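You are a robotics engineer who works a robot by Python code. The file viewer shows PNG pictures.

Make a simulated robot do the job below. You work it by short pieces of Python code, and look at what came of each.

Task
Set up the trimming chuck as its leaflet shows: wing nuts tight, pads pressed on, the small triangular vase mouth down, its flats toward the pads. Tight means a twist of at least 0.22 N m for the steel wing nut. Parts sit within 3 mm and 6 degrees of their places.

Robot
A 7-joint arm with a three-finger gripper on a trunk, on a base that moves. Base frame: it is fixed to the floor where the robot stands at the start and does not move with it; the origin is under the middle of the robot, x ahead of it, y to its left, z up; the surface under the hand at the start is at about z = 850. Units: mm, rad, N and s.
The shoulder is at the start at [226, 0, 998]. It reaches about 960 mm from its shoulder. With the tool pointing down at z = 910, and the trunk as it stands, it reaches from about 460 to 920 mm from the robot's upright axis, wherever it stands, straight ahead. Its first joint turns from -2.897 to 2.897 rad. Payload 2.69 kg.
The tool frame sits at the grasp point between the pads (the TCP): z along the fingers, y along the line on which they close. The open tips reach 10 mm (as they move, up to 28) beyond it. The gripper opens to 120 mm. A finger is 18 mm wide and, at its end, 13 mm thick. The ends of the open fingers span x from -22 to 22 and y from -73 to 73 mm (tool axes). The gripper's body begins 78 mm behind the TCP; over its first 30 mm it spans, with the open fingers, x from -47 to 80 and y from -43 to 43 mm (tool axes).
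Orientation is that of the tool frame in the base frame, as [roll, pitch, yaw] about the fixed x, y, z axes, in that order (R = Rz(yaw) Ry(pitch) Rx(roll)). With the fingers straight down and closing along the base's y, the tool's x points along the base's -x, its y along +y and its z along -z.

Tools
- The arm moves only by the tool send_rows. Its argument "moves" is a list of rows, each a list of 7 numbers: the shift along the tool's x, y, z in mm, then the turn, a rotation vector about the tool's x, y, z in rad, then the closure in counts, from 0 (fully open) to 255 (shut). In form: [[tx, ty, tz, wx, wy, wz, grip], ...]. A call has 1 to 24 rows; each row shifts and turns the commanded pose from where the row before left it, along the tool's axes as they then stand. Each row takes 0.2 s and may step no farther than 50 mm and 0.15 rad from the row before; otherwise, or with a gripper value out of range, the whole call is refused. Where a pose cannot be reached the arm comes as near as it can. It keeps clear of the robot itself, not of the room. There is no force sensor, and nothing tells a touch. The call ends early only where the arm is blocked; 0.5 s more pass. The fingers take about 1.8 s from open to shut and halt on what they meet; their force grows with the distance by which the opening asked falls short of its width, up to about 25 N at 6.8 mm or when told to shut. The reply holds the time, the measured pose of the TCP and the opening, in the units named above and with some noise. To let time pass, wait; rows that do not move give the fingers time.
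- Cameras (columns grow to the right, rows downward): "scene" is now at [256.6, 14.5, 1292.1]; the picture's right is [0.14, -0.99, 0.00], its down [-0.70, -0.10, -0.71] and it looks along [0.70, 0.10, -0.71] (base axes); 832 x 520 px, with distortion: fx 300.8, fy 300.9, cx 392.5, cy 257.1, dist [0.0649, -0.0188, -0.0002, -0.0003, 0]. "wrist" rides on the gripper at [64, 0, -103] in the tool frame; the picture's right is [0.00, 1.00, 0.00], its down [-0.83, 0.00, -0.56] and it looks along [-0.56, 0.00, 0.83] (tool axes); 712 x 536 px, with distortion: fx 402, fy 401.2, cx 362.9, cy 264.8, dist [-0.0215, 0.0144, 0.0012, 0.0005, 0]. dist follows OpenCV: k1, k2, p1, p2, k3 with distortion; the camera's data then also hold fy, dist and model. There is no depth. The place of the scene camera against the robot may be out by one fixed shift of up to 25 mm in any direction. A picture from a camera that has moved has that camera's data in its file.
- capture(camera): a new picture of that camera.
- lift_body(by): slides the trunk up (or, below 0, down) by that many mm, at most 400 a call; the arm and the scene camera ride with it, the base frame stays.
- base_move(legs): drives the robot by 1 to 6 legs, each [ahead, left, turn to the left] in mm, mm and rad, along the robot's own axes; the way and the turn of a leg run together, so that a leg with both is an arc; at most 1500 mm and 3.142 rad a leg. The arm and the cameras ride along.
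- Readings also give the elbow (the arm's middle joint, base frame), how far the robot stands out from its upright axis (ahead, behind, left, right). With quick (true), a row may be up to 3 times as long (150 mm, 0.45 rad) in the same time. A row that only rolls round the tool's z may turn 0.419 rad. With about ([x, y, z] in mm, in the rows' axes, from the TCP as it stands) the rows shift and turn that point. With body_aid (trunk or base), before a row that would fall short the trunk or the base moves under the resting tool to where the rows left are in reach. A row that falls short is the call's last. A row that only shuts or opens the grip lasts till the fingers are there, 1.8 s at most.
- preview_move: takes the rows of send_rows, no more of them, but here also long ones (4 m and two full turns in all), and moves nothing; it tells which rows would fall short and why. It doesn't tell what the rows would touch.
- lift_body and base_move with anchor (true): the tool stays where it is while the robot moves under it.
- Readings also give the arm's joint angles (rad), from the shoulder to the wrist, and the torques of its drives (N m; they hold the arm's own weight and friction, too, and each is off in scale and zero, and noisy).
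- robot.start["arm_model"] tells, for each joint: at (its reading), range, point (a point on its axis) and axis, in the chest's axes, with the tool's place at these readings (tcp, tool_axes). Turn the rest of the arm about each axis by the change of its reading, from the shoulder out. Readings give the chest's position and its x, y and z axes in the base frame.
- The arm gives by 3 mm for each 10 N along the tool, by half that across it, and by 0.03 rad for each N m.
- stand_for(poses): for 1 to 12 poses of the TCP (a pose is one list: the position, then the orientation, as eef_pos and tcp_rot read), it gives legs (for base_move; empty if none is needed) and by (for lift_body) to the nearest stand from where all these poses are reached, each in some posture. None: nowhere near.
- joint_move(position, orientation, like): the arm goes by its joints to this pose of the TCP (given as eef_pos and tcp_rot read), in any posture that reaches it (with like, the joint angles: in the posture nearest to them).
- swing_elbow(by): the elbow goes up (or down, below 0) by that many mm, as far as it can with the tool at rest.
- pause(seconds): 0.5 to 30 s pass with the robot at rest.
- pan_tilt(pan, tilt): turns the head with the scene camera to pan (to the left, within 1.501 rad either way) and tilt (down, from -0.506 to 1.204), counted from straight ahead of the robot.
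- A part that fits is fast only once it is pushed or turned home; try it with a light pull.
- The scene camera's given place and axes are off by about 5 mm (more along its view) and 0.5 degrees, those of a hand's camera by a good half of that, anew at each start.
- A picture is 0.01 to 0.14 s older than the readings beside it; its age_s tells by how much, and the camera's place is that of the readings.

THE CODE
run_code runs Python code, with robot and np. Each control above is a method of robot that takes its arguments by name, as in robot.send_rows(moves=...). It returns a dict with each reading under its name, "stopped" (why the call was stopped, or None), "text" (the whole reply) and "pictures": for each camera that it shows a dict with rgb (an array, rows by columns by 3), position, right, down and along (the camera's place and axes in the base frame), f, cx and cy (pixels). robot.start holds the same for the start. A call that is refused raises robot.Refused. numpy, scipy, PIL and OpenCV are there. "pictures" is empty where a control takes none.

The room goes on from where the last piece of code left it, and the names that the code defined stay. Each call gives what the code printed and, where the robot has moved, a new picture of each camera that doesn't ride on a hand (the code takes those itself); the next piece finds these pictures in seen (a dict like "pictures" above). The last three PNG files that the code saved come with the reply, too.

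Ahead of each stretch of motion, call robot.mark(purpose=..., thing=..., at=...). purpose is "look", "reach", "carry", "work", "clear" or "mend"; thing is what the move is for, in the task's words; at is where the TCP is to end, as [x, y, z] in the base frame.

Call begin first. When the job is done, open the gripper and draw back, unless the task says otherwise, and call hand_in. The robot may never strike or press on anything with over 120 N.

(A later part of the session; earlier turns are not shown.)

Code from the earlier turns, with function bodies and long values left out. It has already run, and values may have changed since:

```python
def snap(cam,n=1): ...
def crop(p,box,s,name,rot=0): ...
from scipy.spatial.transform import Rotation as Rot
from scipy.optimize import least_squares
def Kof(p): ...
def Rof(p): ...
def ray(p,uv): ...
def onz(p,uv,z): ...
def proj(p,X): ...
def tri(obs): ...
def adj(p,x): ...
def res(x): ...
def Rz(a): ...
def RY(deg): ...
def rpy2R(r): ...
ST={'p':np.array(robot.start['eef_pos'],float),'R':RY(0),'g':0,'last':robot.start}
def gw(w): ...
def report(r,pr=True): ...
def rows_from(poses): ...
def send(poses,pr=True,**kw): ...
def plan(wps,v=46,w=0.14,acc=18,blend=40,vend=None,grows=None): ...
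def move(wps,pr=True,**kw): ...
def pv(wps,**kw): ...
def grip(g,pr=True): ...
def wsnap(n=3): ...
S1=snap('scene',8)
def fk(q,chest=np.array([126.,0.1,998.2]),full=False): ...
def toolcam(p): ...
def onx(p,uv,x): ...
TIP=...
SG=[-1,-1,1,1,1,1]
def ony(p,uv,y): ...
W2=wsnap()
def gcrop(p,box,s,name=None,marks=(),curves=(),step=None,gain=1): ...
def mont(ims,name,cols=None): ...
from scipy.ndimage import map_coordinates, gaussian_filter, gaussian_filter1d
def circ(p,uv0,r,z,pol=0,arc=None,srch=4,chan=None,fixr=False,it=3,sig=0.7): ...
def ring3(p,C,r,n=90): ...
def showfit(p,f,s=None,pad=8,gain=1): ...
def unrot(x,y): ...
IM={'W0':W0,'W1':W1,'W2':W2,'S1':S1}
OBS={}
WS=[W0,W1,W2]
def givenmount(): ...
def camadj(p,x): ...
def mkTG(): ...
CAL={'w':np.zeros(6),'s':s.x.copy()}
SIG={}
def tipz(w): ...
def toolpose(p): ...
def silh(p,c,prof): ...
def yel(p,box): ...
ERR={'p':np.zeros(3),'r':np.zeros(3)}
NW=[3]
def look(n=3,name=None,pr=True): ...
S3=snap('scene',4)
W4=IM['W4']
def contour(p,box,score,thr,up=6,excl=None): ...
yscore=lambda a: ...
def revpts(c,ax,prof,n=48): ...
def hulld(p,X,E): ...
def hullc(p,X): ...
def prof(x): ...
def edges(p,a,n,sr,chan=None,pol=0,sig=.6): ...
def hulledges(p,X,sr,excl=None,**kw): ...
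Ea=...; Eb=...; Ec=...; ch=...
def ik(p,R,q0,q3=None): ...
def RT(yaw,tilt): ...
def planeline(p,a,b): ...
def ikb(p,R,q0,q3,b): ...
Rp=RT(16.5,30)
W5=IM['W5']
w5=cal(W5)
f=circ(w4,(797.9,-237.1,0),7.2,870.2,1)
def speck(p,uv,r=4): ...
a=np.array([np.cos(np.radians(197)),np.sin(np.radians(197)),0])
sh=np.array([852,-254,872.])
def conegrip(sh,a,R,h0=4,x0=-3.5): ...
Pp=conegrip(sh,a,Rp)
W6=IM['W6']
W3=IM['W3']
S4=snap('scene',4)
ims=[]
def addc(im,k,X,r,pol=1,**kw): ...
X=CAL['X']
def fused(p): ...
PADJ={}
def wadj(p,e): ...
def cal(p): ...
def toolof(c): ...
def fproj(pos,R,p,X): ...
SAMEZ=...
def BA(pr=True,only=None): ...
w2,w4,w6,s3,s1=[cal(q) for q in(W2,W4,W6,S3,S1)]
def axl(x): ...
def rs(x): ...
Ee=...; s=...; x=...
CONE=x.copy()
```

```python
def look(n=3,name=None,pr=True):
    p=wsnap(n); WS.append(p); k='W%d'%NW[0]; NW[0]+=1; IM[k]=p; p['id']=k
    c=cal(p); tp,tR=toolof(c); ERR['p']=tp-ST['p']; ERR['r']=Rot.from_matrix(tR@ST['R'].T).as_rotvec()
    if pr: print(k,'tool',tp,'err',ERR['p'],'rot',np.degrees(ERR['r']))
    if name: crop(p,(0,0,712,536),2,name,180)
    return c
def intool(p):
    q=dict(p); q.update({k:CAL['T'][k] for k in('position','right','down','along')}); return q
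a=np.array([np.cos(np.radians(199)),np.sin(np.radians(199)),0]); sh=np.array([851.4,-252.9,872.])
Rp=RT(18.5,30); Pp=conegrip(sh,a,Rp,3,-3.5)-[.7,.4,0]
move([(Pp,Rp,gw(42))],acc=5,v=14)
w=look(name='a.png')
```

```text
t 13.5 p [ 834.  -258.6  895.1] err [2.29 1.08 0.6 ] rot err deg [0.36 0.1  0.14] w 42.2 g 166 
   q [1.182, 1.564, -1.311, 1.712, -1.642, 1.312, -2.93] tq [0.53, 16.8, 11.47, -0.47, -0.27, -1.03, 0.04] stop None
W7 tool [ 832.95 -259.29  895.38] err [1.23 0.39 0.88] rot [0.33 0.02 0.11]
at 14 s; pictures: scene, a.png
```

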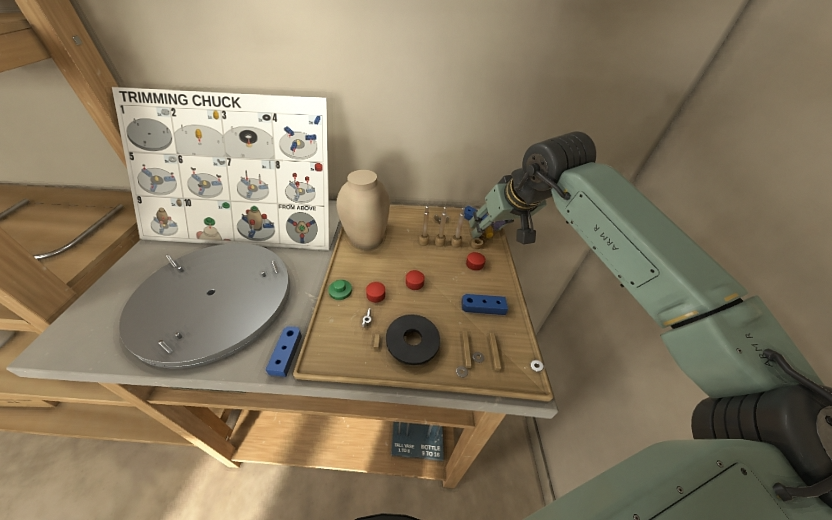

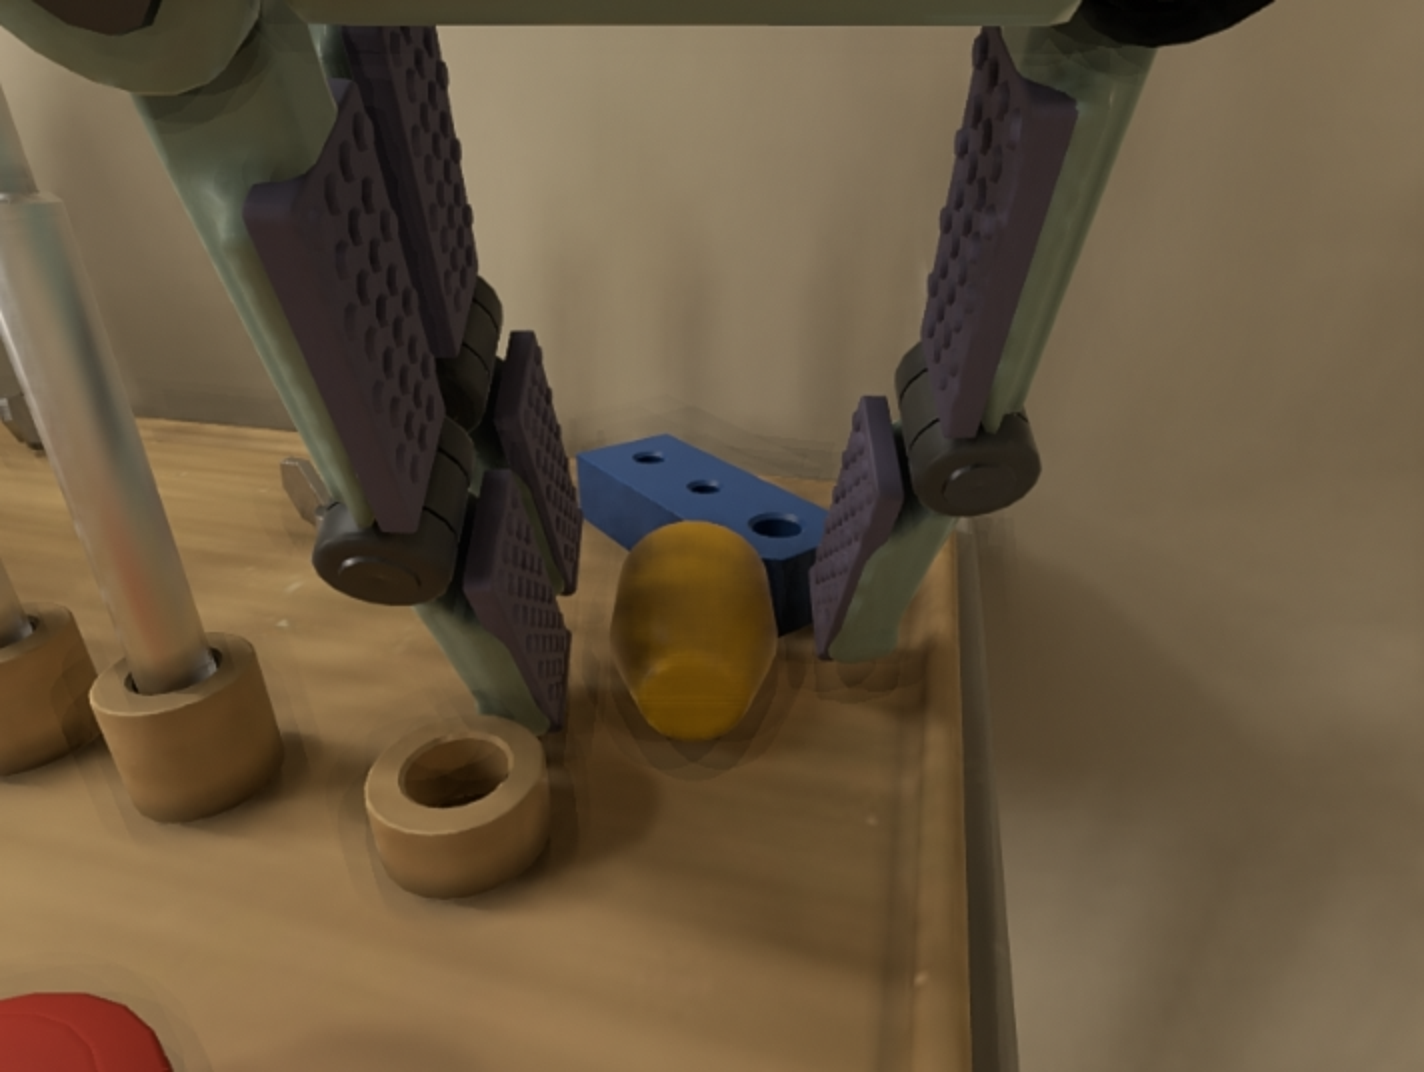

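```python
grip(gw(21))
w=look(name='a.png')
def fitcone_tool(w,x0,excl=None):
    t=intool(w); x=np.array(x0,float); pr=prof(CONE)
    mk=lambda x:revpts(x[:3],[np.cos(x[3]),x[4],-np.sin(x[3])],pr)
    for sr in(6,3,1.5):
        E=hulledges(t,mk(x),sr,excl=excl,**ch); s=least_squares(lambda x:np.r_[hulld(t,mk(x),E),x[4]/.05],x,loss='cauchy',f_scale=.4,x_scale=[1,1,1,.03,.03]); x=s.x
    print('cone in tool',x[:3],'angle',np.degrees(x[3:]),'rms',np.median(abs(s.fun)))
    return x,gcrop(t,(300,140,430,300),6,marks=E[::6],curves=[hullc(t,mk(x))])
tp,tR=toolof(w); xc,im=fitcone_tool(w,np.r_[tR.T@(sh-tp),np.radians(30),0]); print(tR.T@(sh-tp)); im.save('b.png')
```

```text
t 14.8 p [ 833.9 -258.6  895.2] err [2.19 1.08 0.7 ] rot err deg [0.38 0.04 0.14] w 27.8 g 210 
   q [1.182, 1.564, -1.311, 1.714, -1.644, 1.312, -2.93] tq [-0.45, 17.07, 11.2, -0.62, -0.2, -0.92, 0.09] stop None
W8 tool [ 832.86 -259.29  895.5 ] err [1.15 0.39 1.  ] rot [ 0.34 -0.02  0.11]
cone in tool [-5.12 -0.12 29.33] angle [32.  -0.3] rms 0.21549863399866354
[-5.17  0.01 30.17]
at 15 s; pictures: scene, a.png, b.png
```

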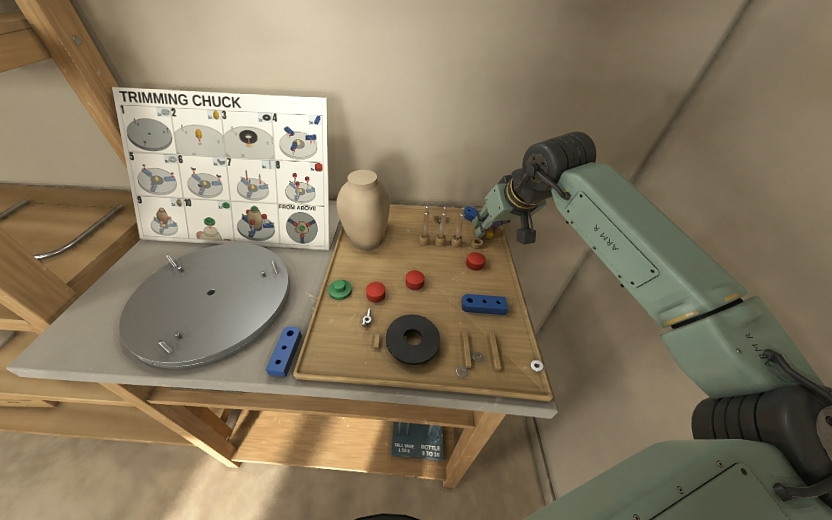

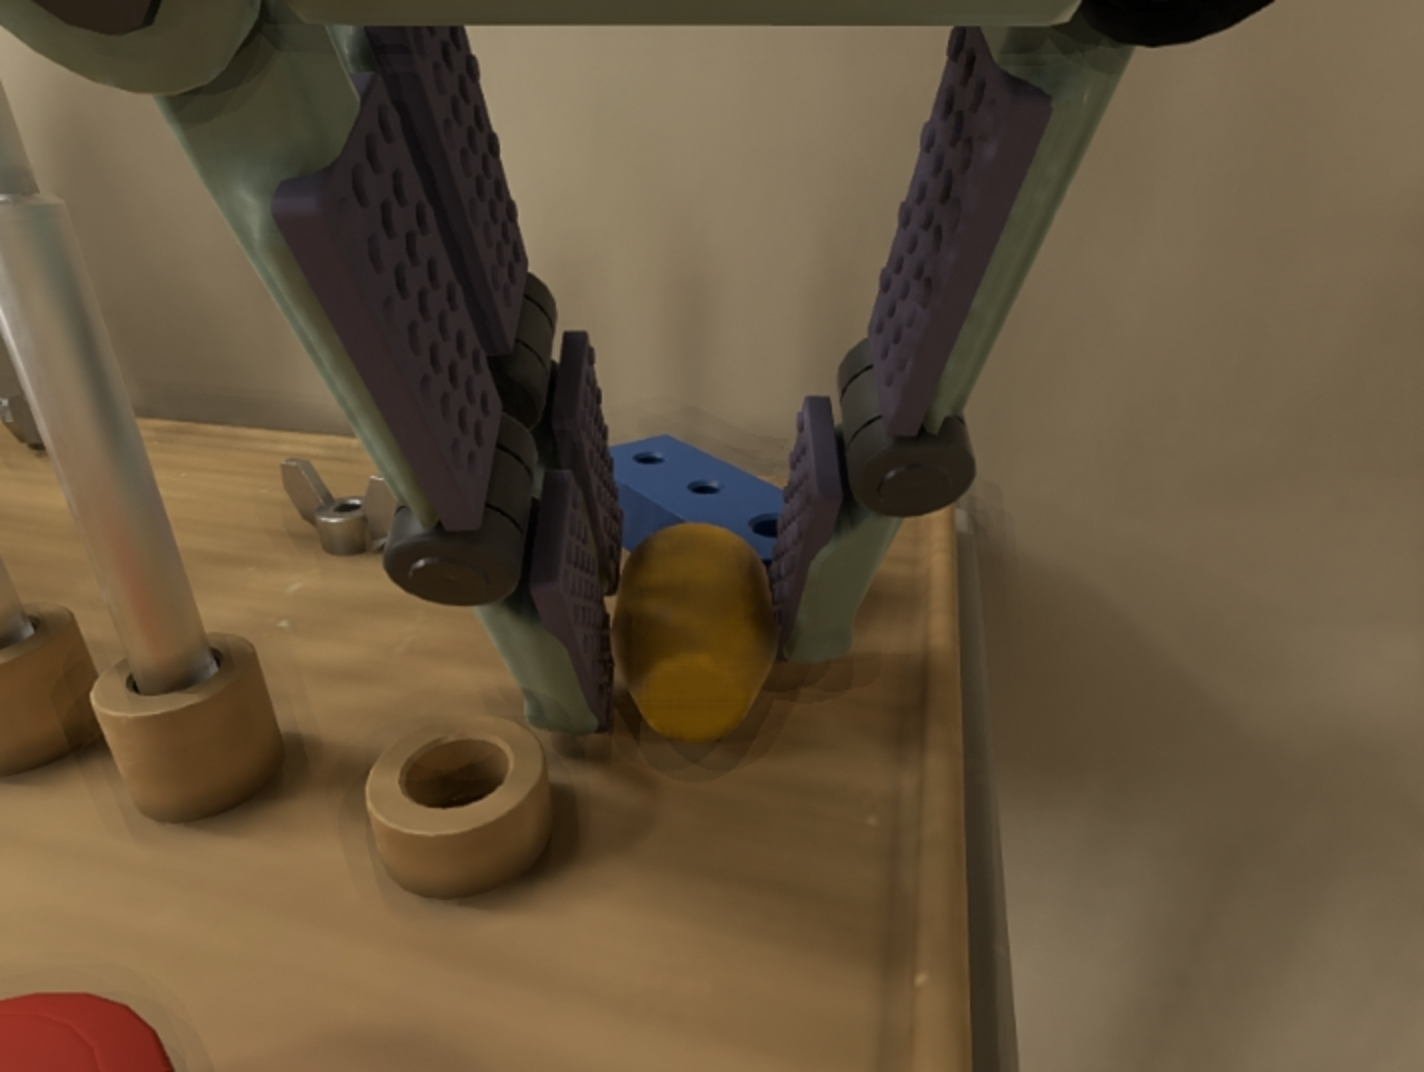

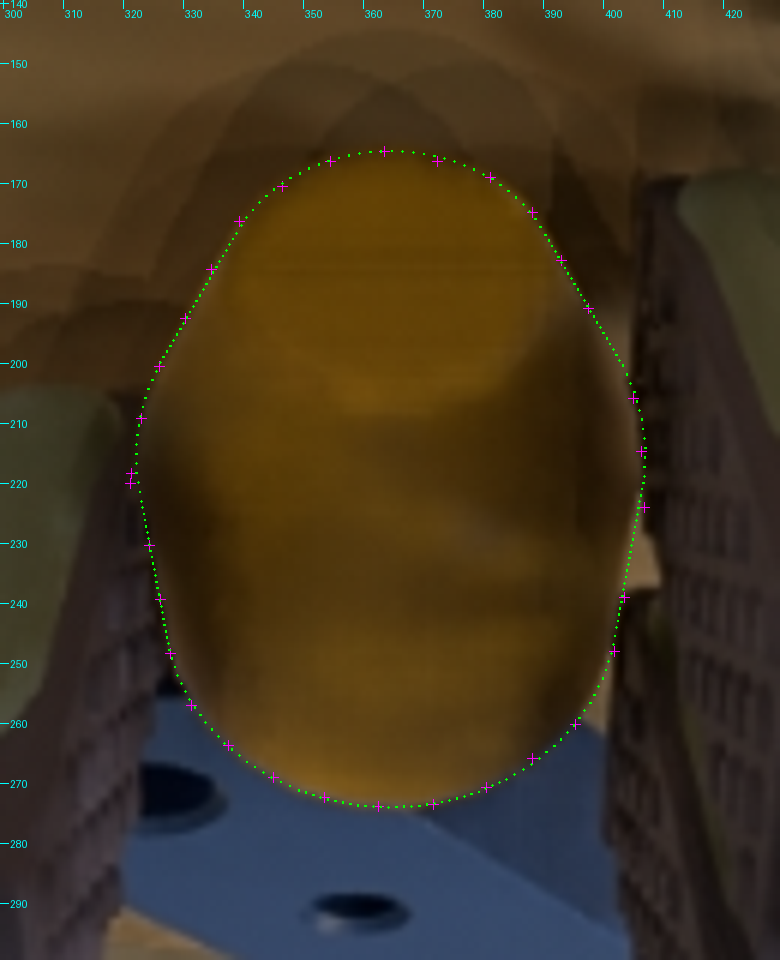

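```python
ct=np.array([-5.15,-0.1,29.8]); Ri=RT(15,59); sock=np.array([798.5,-236.8,869.2]); Eb_=np.array([1.,.4,.5])
Pi=sock+[0,0,24]-Ri@ct-Eb_
wps=[(ST['p']+[-6,-2,32],RT(18,36)),(Pi+[4,-4,10],RT(15,56)),(Pi,Ri)]
pv(wps,v=30,w=.1)
move(wps,v=30,w=.1,acc=8)
w=look(name='a.png'); print(ST['last']['elbow'])
xc,im=fitcone_tool(w,xc); im.save('b.png')
```

```text
6 rows; every row is in reach
t 16.9 p [ 771.9 -243.5  904.3] err [1.66 0.9  0.67] rot err deg [0.42 0.1  0.13] w 27.8 g 210 
   q [1.531, 1.271, -1.333, 2.222, -2.059, 0.974, -2.716] tq [-0.43, 12.81, 9.96, 1.04, -0.65, -1.49, 0.04] stop None
W9 tool [ 771.16 -243.89  904.34] err [0.92 0.51 0.71] rot [0.45 0.1  0.05]
[286.2, -470.4, 897.8]
cone in tool [-5.02 -0.03 29.96] angle [31.76 -0.52] rms 0.4102339510103832
at 17 s; pictures: scene, a.png, b.png
```

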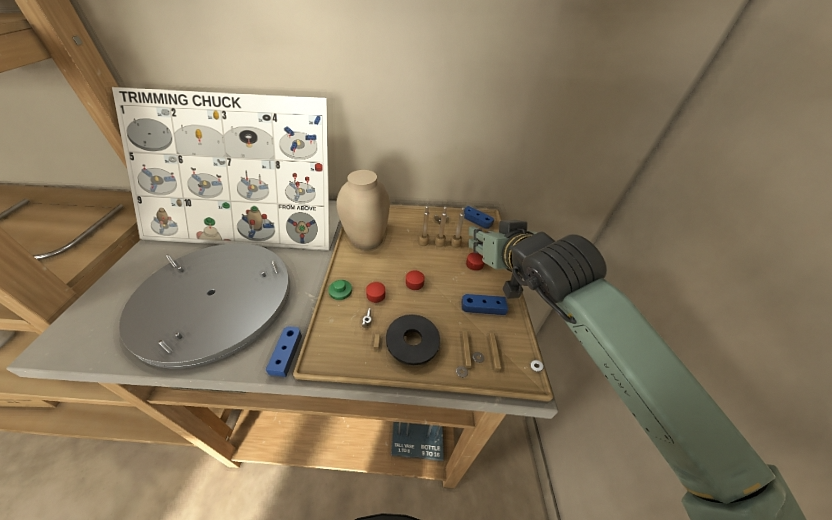

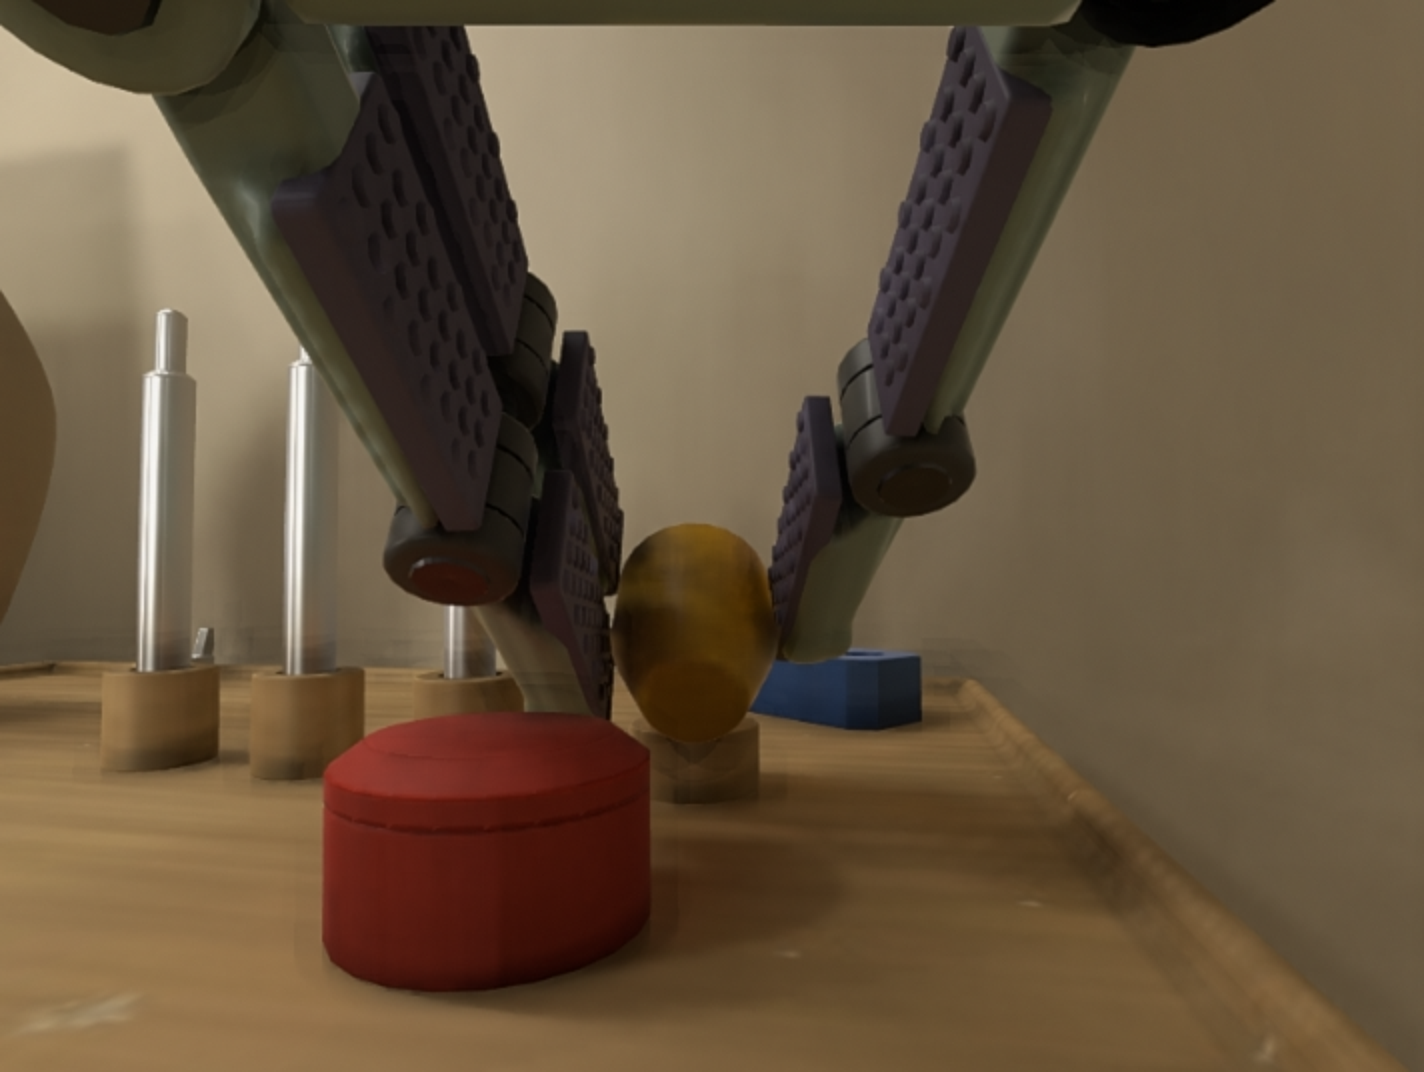

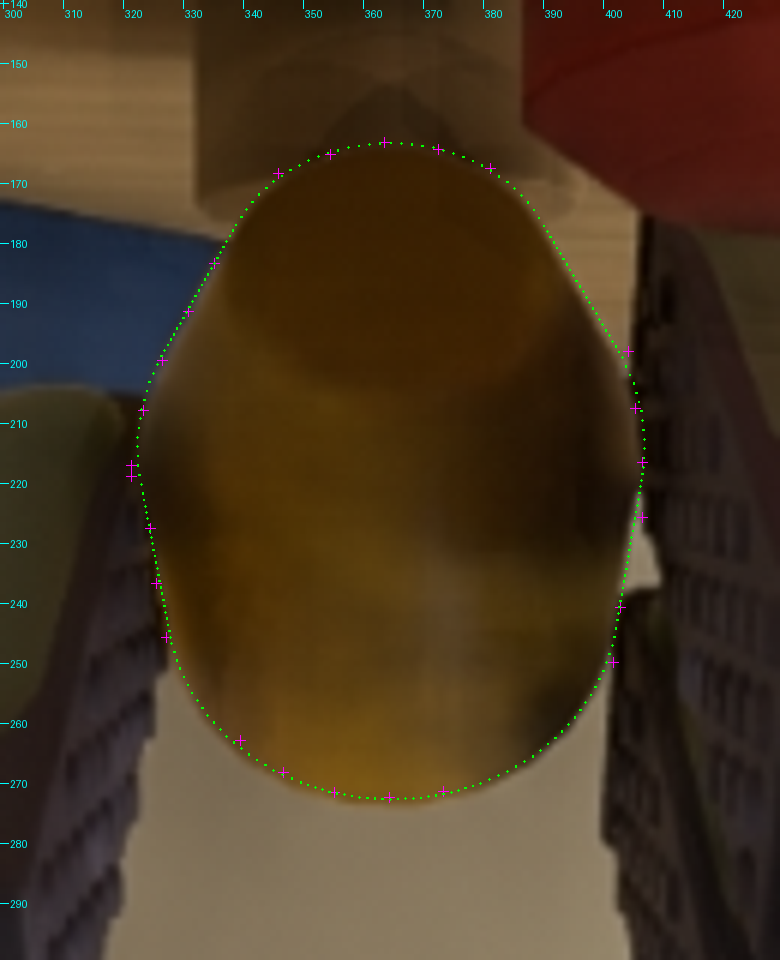

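```python
def rollposes(p,R,ang,g,step=.41,ease=True):
    n=int(np.ceil(abs(ang)/step))
    st=np.full(n,1.)
    if ease and n>2:
        st=np.r_[.5,np.ones(n-1),.5]
    a=np.cumsum(st/st.sum()*ang); return [(np.array(p,float),R@Rz(v),g) for v in a]
ct=np.array([-5.05,-0.05,29.9]); Ri=RT(195,-58.5)
Pi=sock+[0,0,24]-Ri@ct-Eb_; print(Pi)
pu=ST['p']+[-5,-8,38]; R1=RT(15,58.5)
ps=plan([(pu,R1)],acc=12)+rollposes(pu,R1,np.pi,ST['g'])
print(robot.preview_move(moves=rows_from(ps))['text'])
send(ps)
move([(Pi,Ri)],acc=8)
w=look(name='a.png'); print(ST['last']['elbow'])
xc,im=fitcone_tool(w,xc); im.save('b.png')
```

```text
[ 775.44 -243.16  912.63]
every row is in reach
t 19.7 p [ 767.6 -252.   942.1] err [2.36 0.4  0.47] rot err deg [ 0.31 -0.04 -0.04] w 27.8 g 210 
   q [1.243, 0.88, -0.853, 2.21, -2.143, 1.471, 0.168] tq [0.41, 13.84, 6.64, 3.51, -0.39, -1.75, 0.02] stop None
t 20.8 p [ 776.1 -242.4  912.6] err [ 0.66  0.76 -0.03] rot err deg [ 0.06 -0.16 -0.02] w 27.8 g 210 
   q [1.246, 0.817, -0.911, 2.206, -2.211, 1.431, 0.136] tq [-1.79, 12.61, 5.98, 4.68, -0.32, -1.66, 0.04] stop None
W10 tool [ 774.82 -243.36  912.08] err [-0.62 -0.2  -0.55] rot [ 0.09 -0.14  0.  ]
[352.5, -377.2, 767.9]
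cone in tool [-5.8   0.03 30.27] angle [30.75 -1.  ] rms 0.20394082746412323
at 21 s; pictures: scene, a.png, b.png
```

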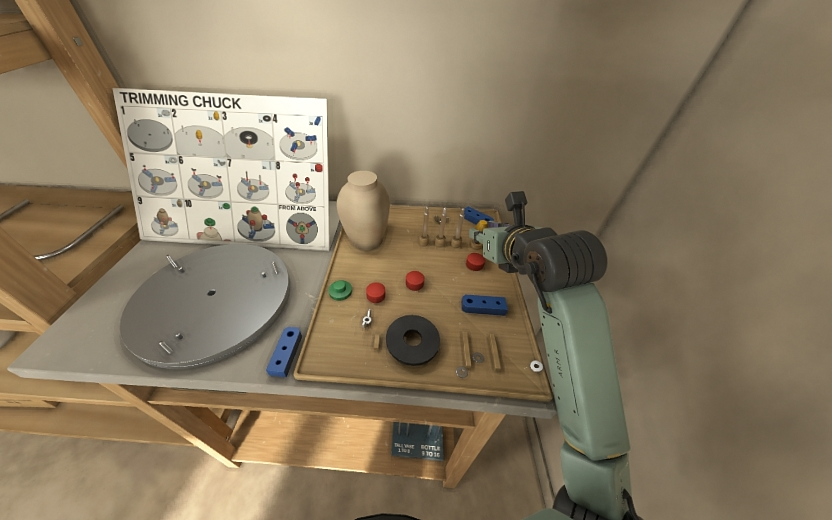

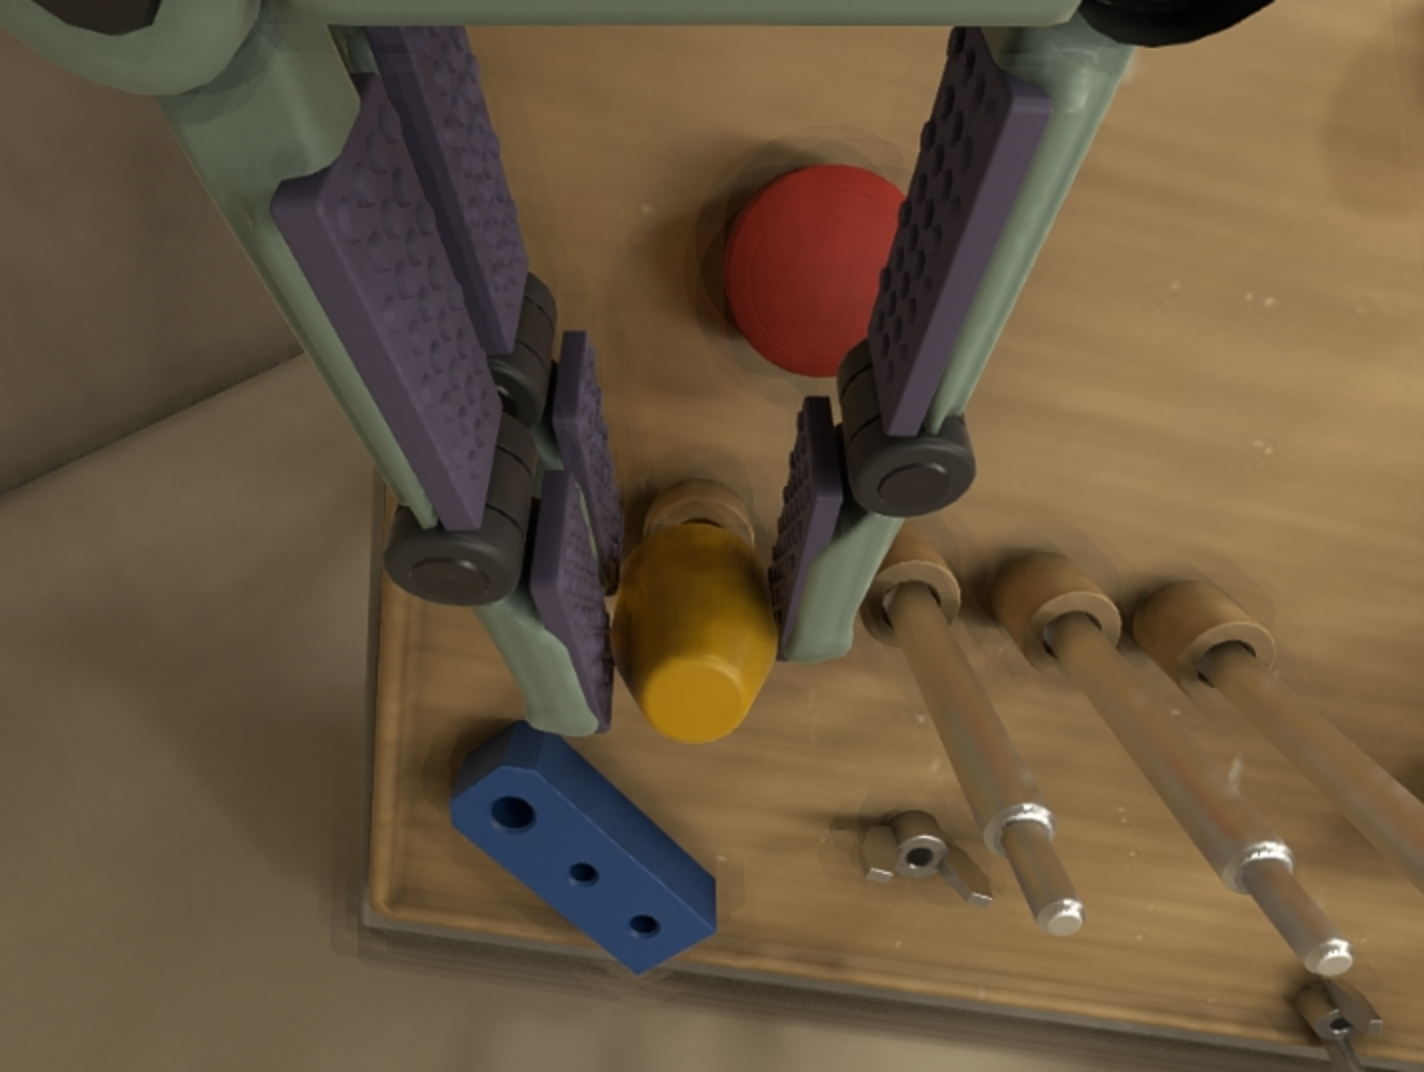

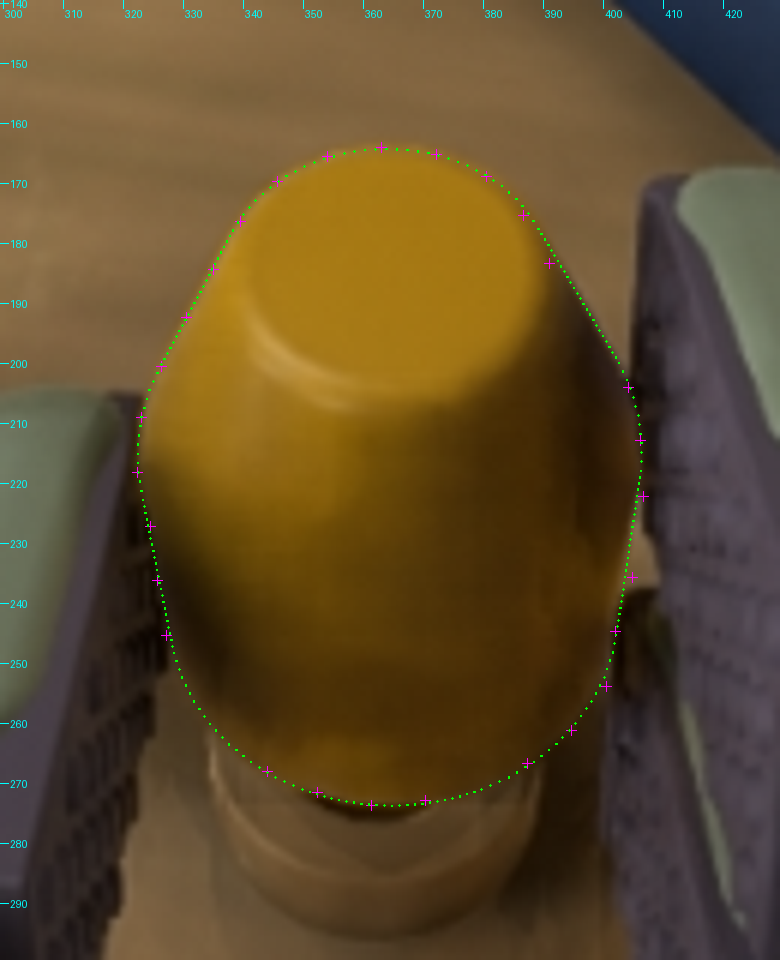

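```python
r=robot.swing_elbow(by=220); report(r); print(r['elbow'])
w=look()
def loc(w,items,show='c.png'):
    ims=[];out={}
    for k,X,r,pol,kw in items:
        f=circ(w,X,r,X[2],pol,**kw); out[k]=f; print(k,f['c'],'d',f['c']-X,'r',round(f['r'],2),round(f['rms'],2)); ims.append(showfit(w,f))
    if show: mont(ims,show,min(4,len(ims)))
    return out
X=CAL['X']
o=loc(w,[('s3big',X['s3big'],5.1,1,{}),('s3mid',X['s3mid'],3.3,1,{}),('s3end',X['s3end'],3.3,1,{}),('nut2',X['nut2'],3.4,1,{}),('sockout',X['sock'],11.3,0,dict(arc=[(125,265)],srch=3))])
xc,im=fitcone_tool(w,xc); tp,tR=toolof(w); print('cone shoulder',tp+tR@xc[:3],tR@[np.cos(xc[3]),xc[4],-np.sin(xc[3])])
print(circ(cal(W2),X['sock'],11.5,869.2,0)['r'])
```

```text
t 22.6 p [ 777.1 -242.9  911.8] err [ 1.66  0.26 -0.83] rot err deg [ 0.12 -0.15  0.08] w 27.8 g 210 
   q [1.552, 1.524, -1.433, 2.204, -2.004, 0.78, 0.564] tq [0.57, 12.37, 10.98, -1.08, -0.52, -1.4, -0.04] stop None
[274.6, -482.8, 985.7]
W11 tool [ 775.71 -242.91  911.82] err [ 0.28  0.26 -0.81] rot [ 0.15 -0.11  0.1 ]
s3big [ 875.69 -261.78  874.84] d [-0.36  0.79  0.  ] r 5.02 0.11
s3mid [ 890.73 -241.43  874.8 ] d [-0.73  0.42  0.  ] r 3.22 0.1
s3end [ 904.89 -222.26  874.79] d [-0.63  0.57  0.  ] r 3.41 0.14
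nut2 [ 870.49 -156.94  867.54] d [-0.32  0.04  0.  ] r 3.31 0.13
sockout [ 800.03 -236.79  869.17] d [1.5  0.01 0.  ] r 12.59 0.34
cone in tool [-5.78  0.04 30.19] angle [30.56 -1.02] rms 0.2209652379565341
cone shoulder [ 797.7  -236.97  891.17] [0.01 0.02 1.  ]
11.820658236532195
at 23 s; pictures: scene, c.png
```

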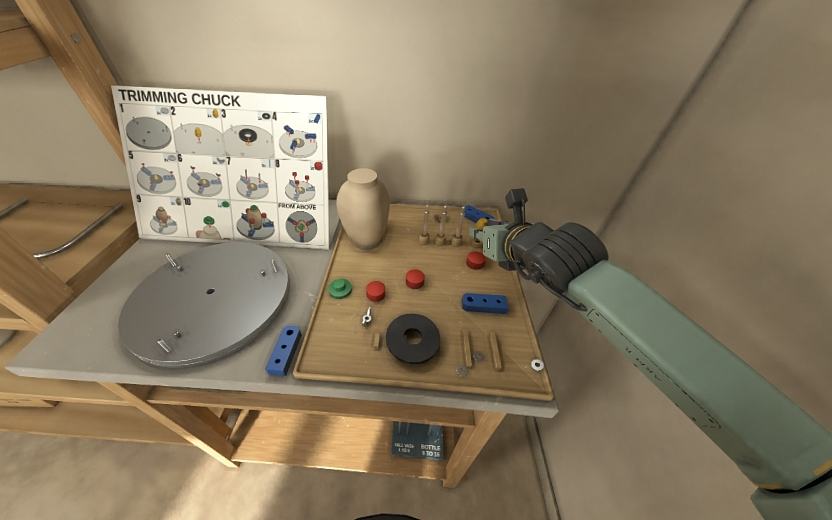

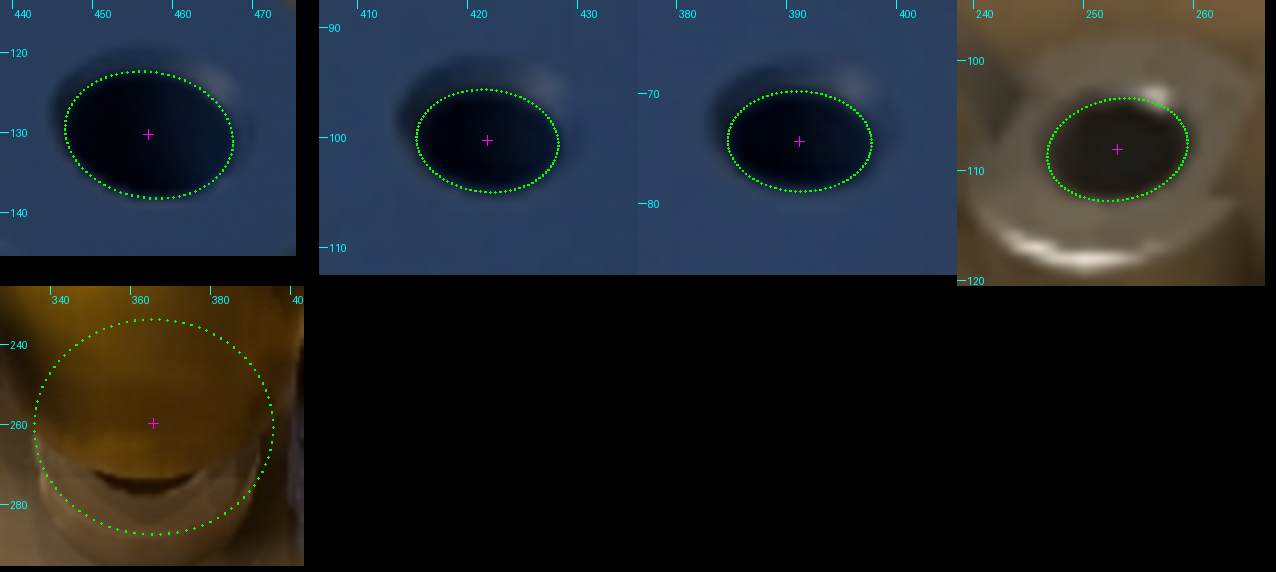

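```python
move([(ST['p']+[.6,.8,-6],),(ST['p']+[.6,.8,-18.5],)],acc=3,v=6)
w=look(name='a.png')
xc,im=fitcone_tool(w,xc); tp,tR=toolof(w); print('cone shoulder',tp+tR@xc[:3],tR@[np.cos(xc[3]),xc[4],-np.sin(xc[3])])
```

```text
t 23.9 p [ 775.7 -241.8  894.8] err [-0.34  0.56  0.67] rot err deg [ 0.06 -0.16  0.1 ] w 27.8 g 210 
   q [1.553, 1.487, -1.468, 2.21, -2.058, 0.773, 0.567] tq [-0.02, 12.5, 10.88, -0.25, -0.75, -1.41, 0.03] stop None
W12 tool [ 775.32 -242.35  893.98] err [-0.71  0.02 -0.14] rot [ 0.09 -0.15  0.08]
cone in tool [-5.93 -0.09 29.94] angle [29.76 -0.61] rms 0.21884292874690914
cone shoulder [ 797.01 -236.39  873.34] [0.02 0.02 1.  ]
at 24 s; pictures: scene, a.png
```

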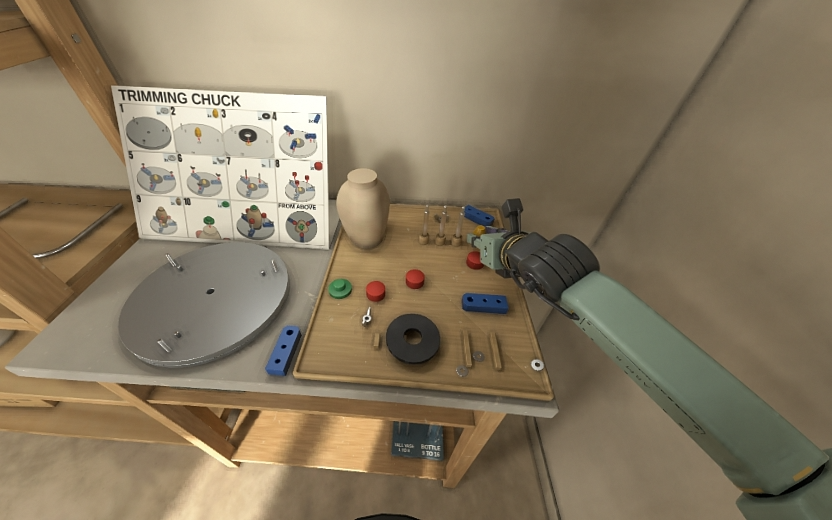

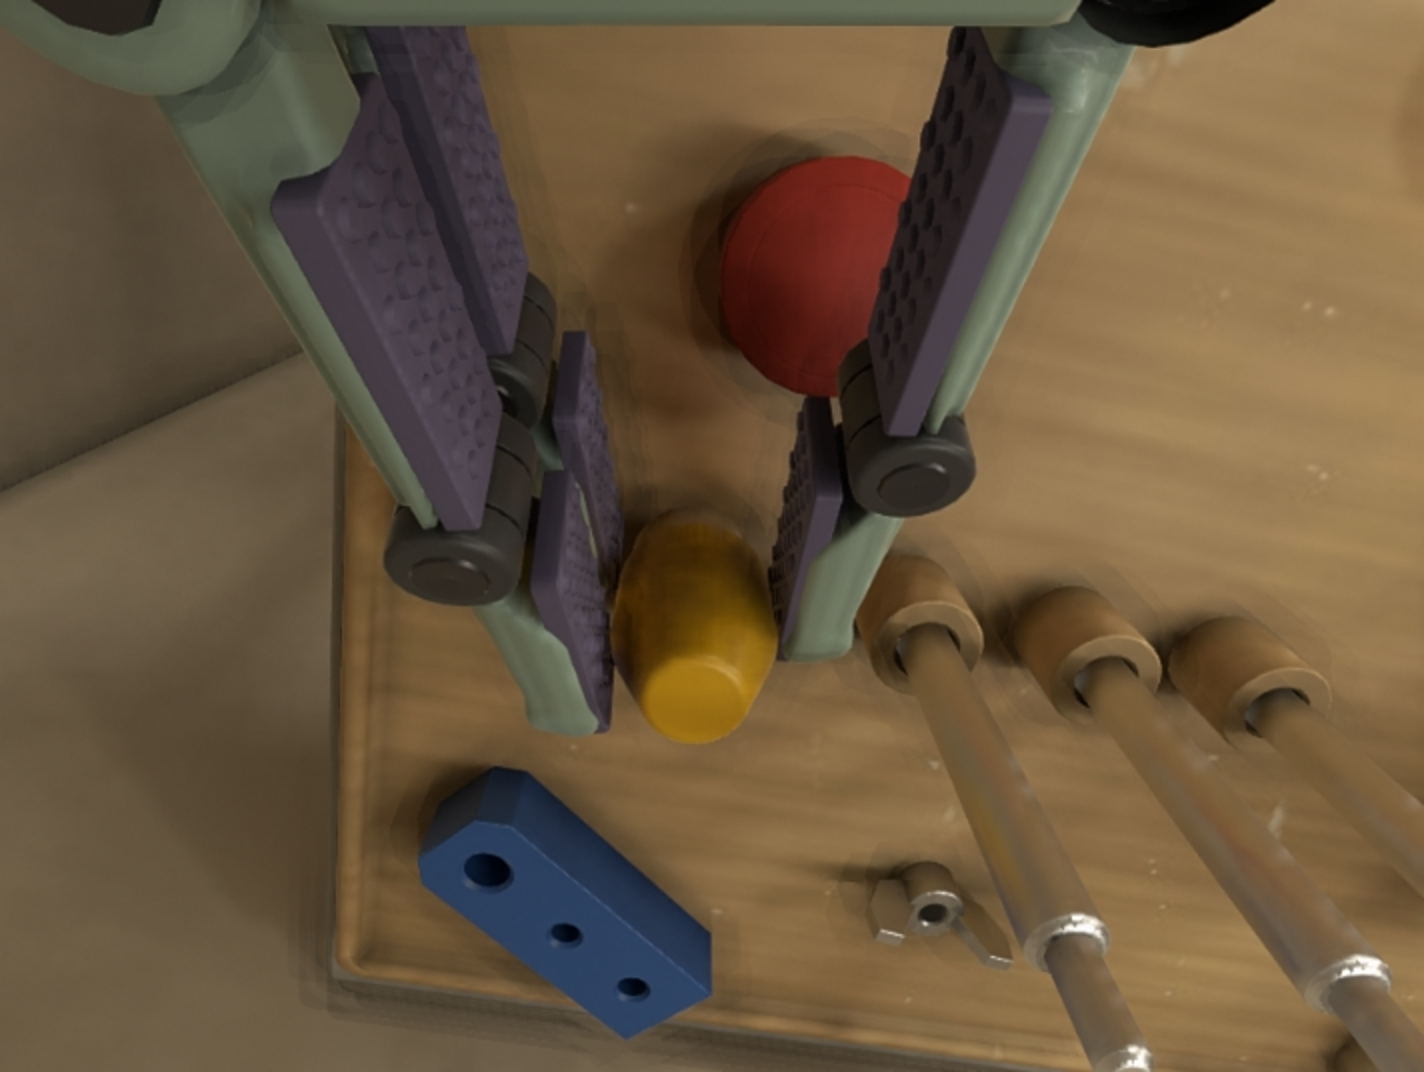

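```python
send([(ST['p'],ST['R'],gw(38))])
w=look(name='a.png')
xc,im=fitcone_tool(w,xc+[-3,0,2,0,0]); tp,tR=toolof(w); print('cone shoulder',tp+tR@xc[:3],tR@[np.cos(xc[3]),xc[4],-np.sin(xc[3])])
```

```text
t 24.7 p [ 775.6 -241.7  894.9] err [-0.44  0.66  0.77] rot err deg [ 0.06 -0.16  0.1 ] w 38.1 g 174 
   q [1.553, 1.487, -1.468, 2.21, -2.058, 0.775, 0.567] tq [-0.19, 12.66, 10.79, -0.15, -0.68, -1.36, 0.01] stop None
W13 tool [ 775.27 -242.24  894.08] err [-0.77  0.12 -0.04] rot [ 0.09 -0.15  0.08]
cone in tool [-8.89  0.34 32.38] angle [31.   -0.85] rms 0.24252331014906758
cone shoulder [ 797.59 -236.55  869.65] [0.   0.02 1.  ]
at 25 s; pictures: scene, a.png
```

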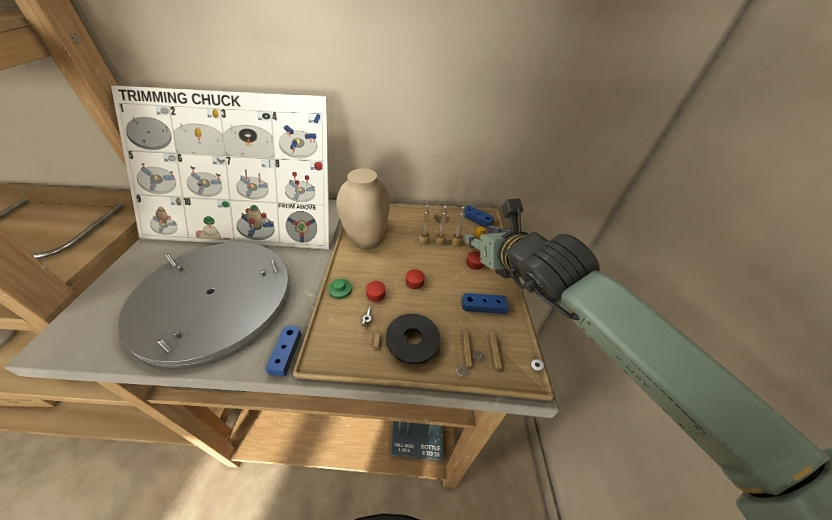

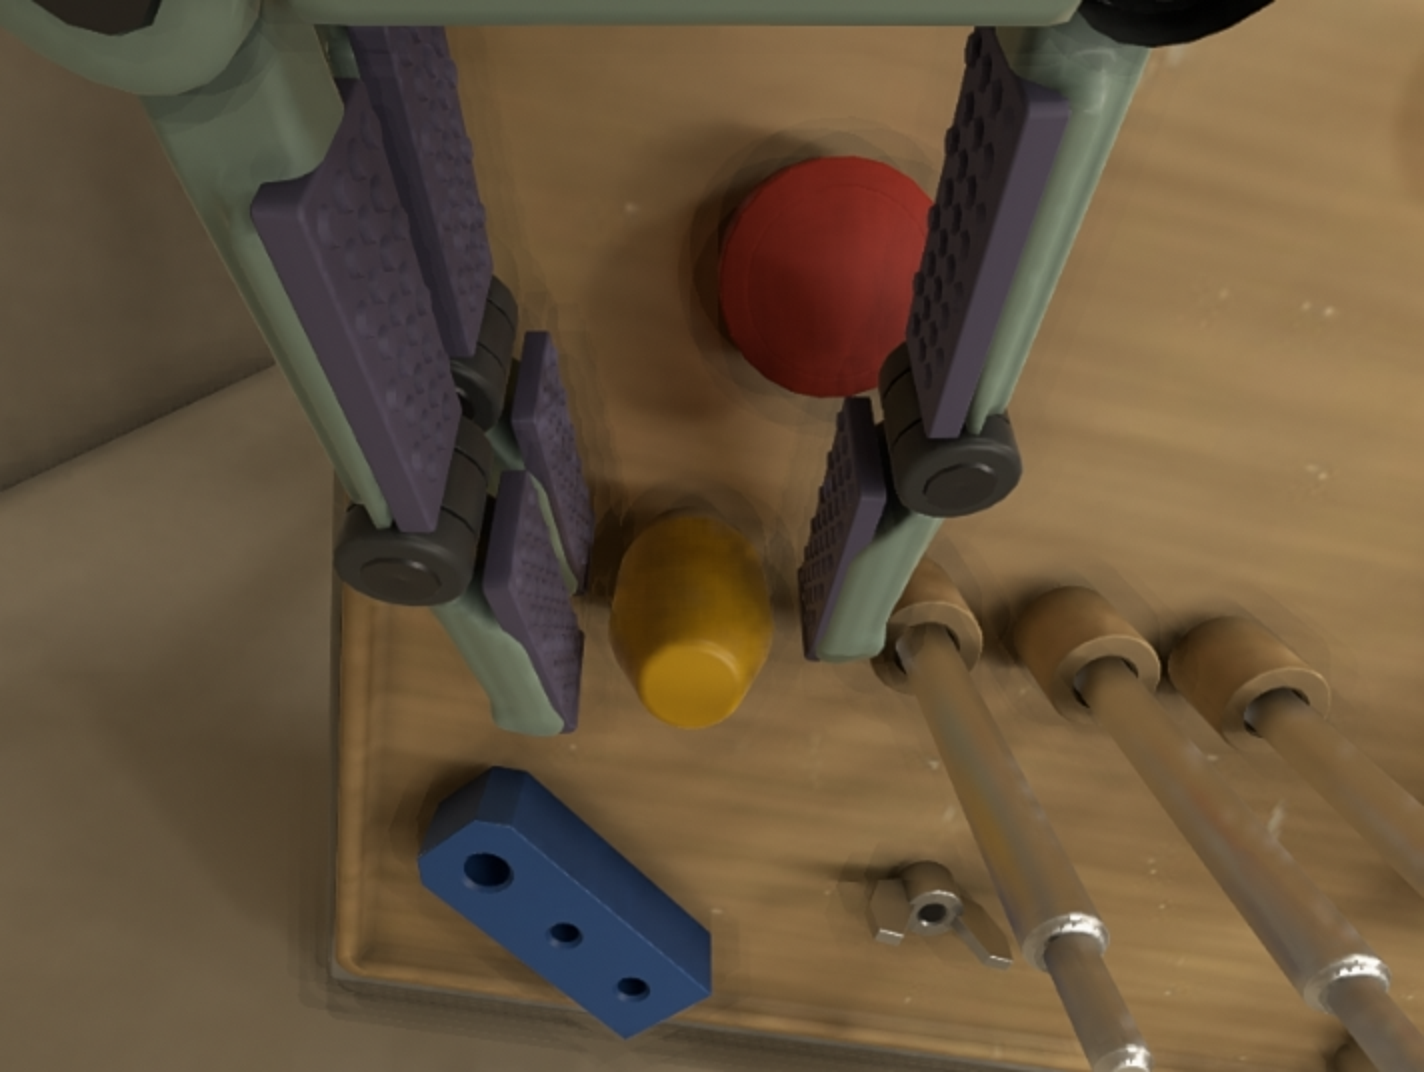

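```python
def box(x0,x1,y0,y1,z0,z1,d=6):
    g=[np.linspace(a,b,max(2,int(abs(b-a)/d)+1)) for a,b in((x0,x1),(y0,y1),(z0,z1))]
    return np.stack(np.meshgrid(*g),-1).reshape(-1,3)
_body=np.r_[box(-47,47,-45,45,-140,-78,10),box(47,92,-24,24,-135,-78,8),box(-45,45,-45,45,-240,-140,15)]
def handpts(w):
    t=tipz(w);P=[_body]
    for s,hx in((1,22),(-1,9)):
        P.append(box(-hx,hx,s*w/2,s*(w/2+13),t-42,t,4)); P.append(box(-hx-2,hx+2,s*(w/2+1),s*(w/2+21),t-58,t-40,4))
        for u in np.linspace(0,1,8):
            y=(w/2+11)*(1-u)+26*u; z=(t-50)*(1-u)-85*u; P.append(box(-hx,hx,s*(y-10),s*(y+9),z-3,z+3,6))
    return np.concatenate(P)
OB={'rod1':(791.4,-120,5.5,954.5),'rod2':(793.8,-156,5.5,954.5),'rod3':(796.2,-191.9,5.5,954.5),'so1':(791.4,-120,11,879),'so2':(793.8,-156,11,879),'so3':(796.2,-191.9,11,879),'sock':(798.5,-236.8,12,869.5),
'red1':(629.4,-40.7,18,879),'red2':(669.5,-110.5,18,879),'red3':(738.5,-229.8,18,879),'vase':(787,8.6,68,975),'vasetop':(787,8.6,45,1013),'cone':(798,-236.6,14,903),'green':(632,27,21,880),
'nut1':(567.9,-36,20,880),'nut2':(870.8,-157,20,880),'s3a':(876,-262.6,16,875),'s3b':(891.5,-241.9,15,875),'s3c':(905.5,-222.8,18,875),'s2a':(628,-212,16,875),'s2b':(629.6,-237.8,15,875),'s2c':(631,-261.6,18,875),
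's1a':(524,84,16,867),'s1b':(499,82,15,867),'s1c':(474,81,18,867),'tray':(700,-110,330,858),'plate':(584.6,254.5,150,870.5)}
def clearance(poses,skip=(),extra=None,top=4):
    best={}
    for p,R,g in poses:
        P=handpts(120*(1-g/255))
        if extra is not None: P=np.r_[P,extra]
        P=P@R.T+p
        for k,(x,y,r,z) in OB.items():
            if k in skip: continue
            a=np.hypot(P[:,0]-x,P[:,1]-y)-r;b=P[:,2]-z
            d=(np.hypot(np.maximum(a,0),np.maximum(b,0))+np.minimum(np.maximum(a,b),0)).min(); best[k]=min(best.get(k,1e9),d)
        best['wall']=min(best.get('wall',1e9),(965-0.056*P[:,1]-P[:,0]).min())
        m=(P[:,1]>80)&(P[:,1]<520)&(P[:,2]<1150)
        if m.any(): best['leaflet']=min(best.get('leaflet',1e9),(748-0.062*(P[m,1]-88)+0.25*(P[m,2]-850)-P[m,0]).min())
    print('clear:',[(k,round(float(v),1)) for k,v in sorted(best.items(),key=lambda t:t[1])[:top]])
cx=np.array([798.1,-236.7,0]); Rg=RY(240)
wps=[(ST['p']+[-6,-3,36],RT(197,-52),gw(42)),(cx+[-4,-8,945],RT(225,-15),gw(44)),(cx+[-.7,0,938],Rg,gw(44))]
ps=plan(wps,v=30,w=.13,acc=10,blend=15); clearance(ps); pv(wps)
print(onz(s1,(197,242),850),onz(s1,(385,252),850),tri([(cal(S1),(177,90)),(cal(S4),(112,87))]),tri([(cal(S1),(391,99)),(cal(S4),(327,97))]))
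```

```text
clear: [('cone', 5.5), ('rod3', 7.2), ('so3', 8.5), ('sock', 10.9)]
11 rows; every row is in reach
[717.79 504.04 850.  ] [745.55  85.54 850.  ] (array([ 861.36,  504.68, 1113.99]), [array([-0., -0.]), array([0., 0.])]) (array([ 899.87,   94.2 , 1111.81]), [array([ 0. , -0.1]), array([0. , 0.1])])
at 25 s; pictures: scene
```

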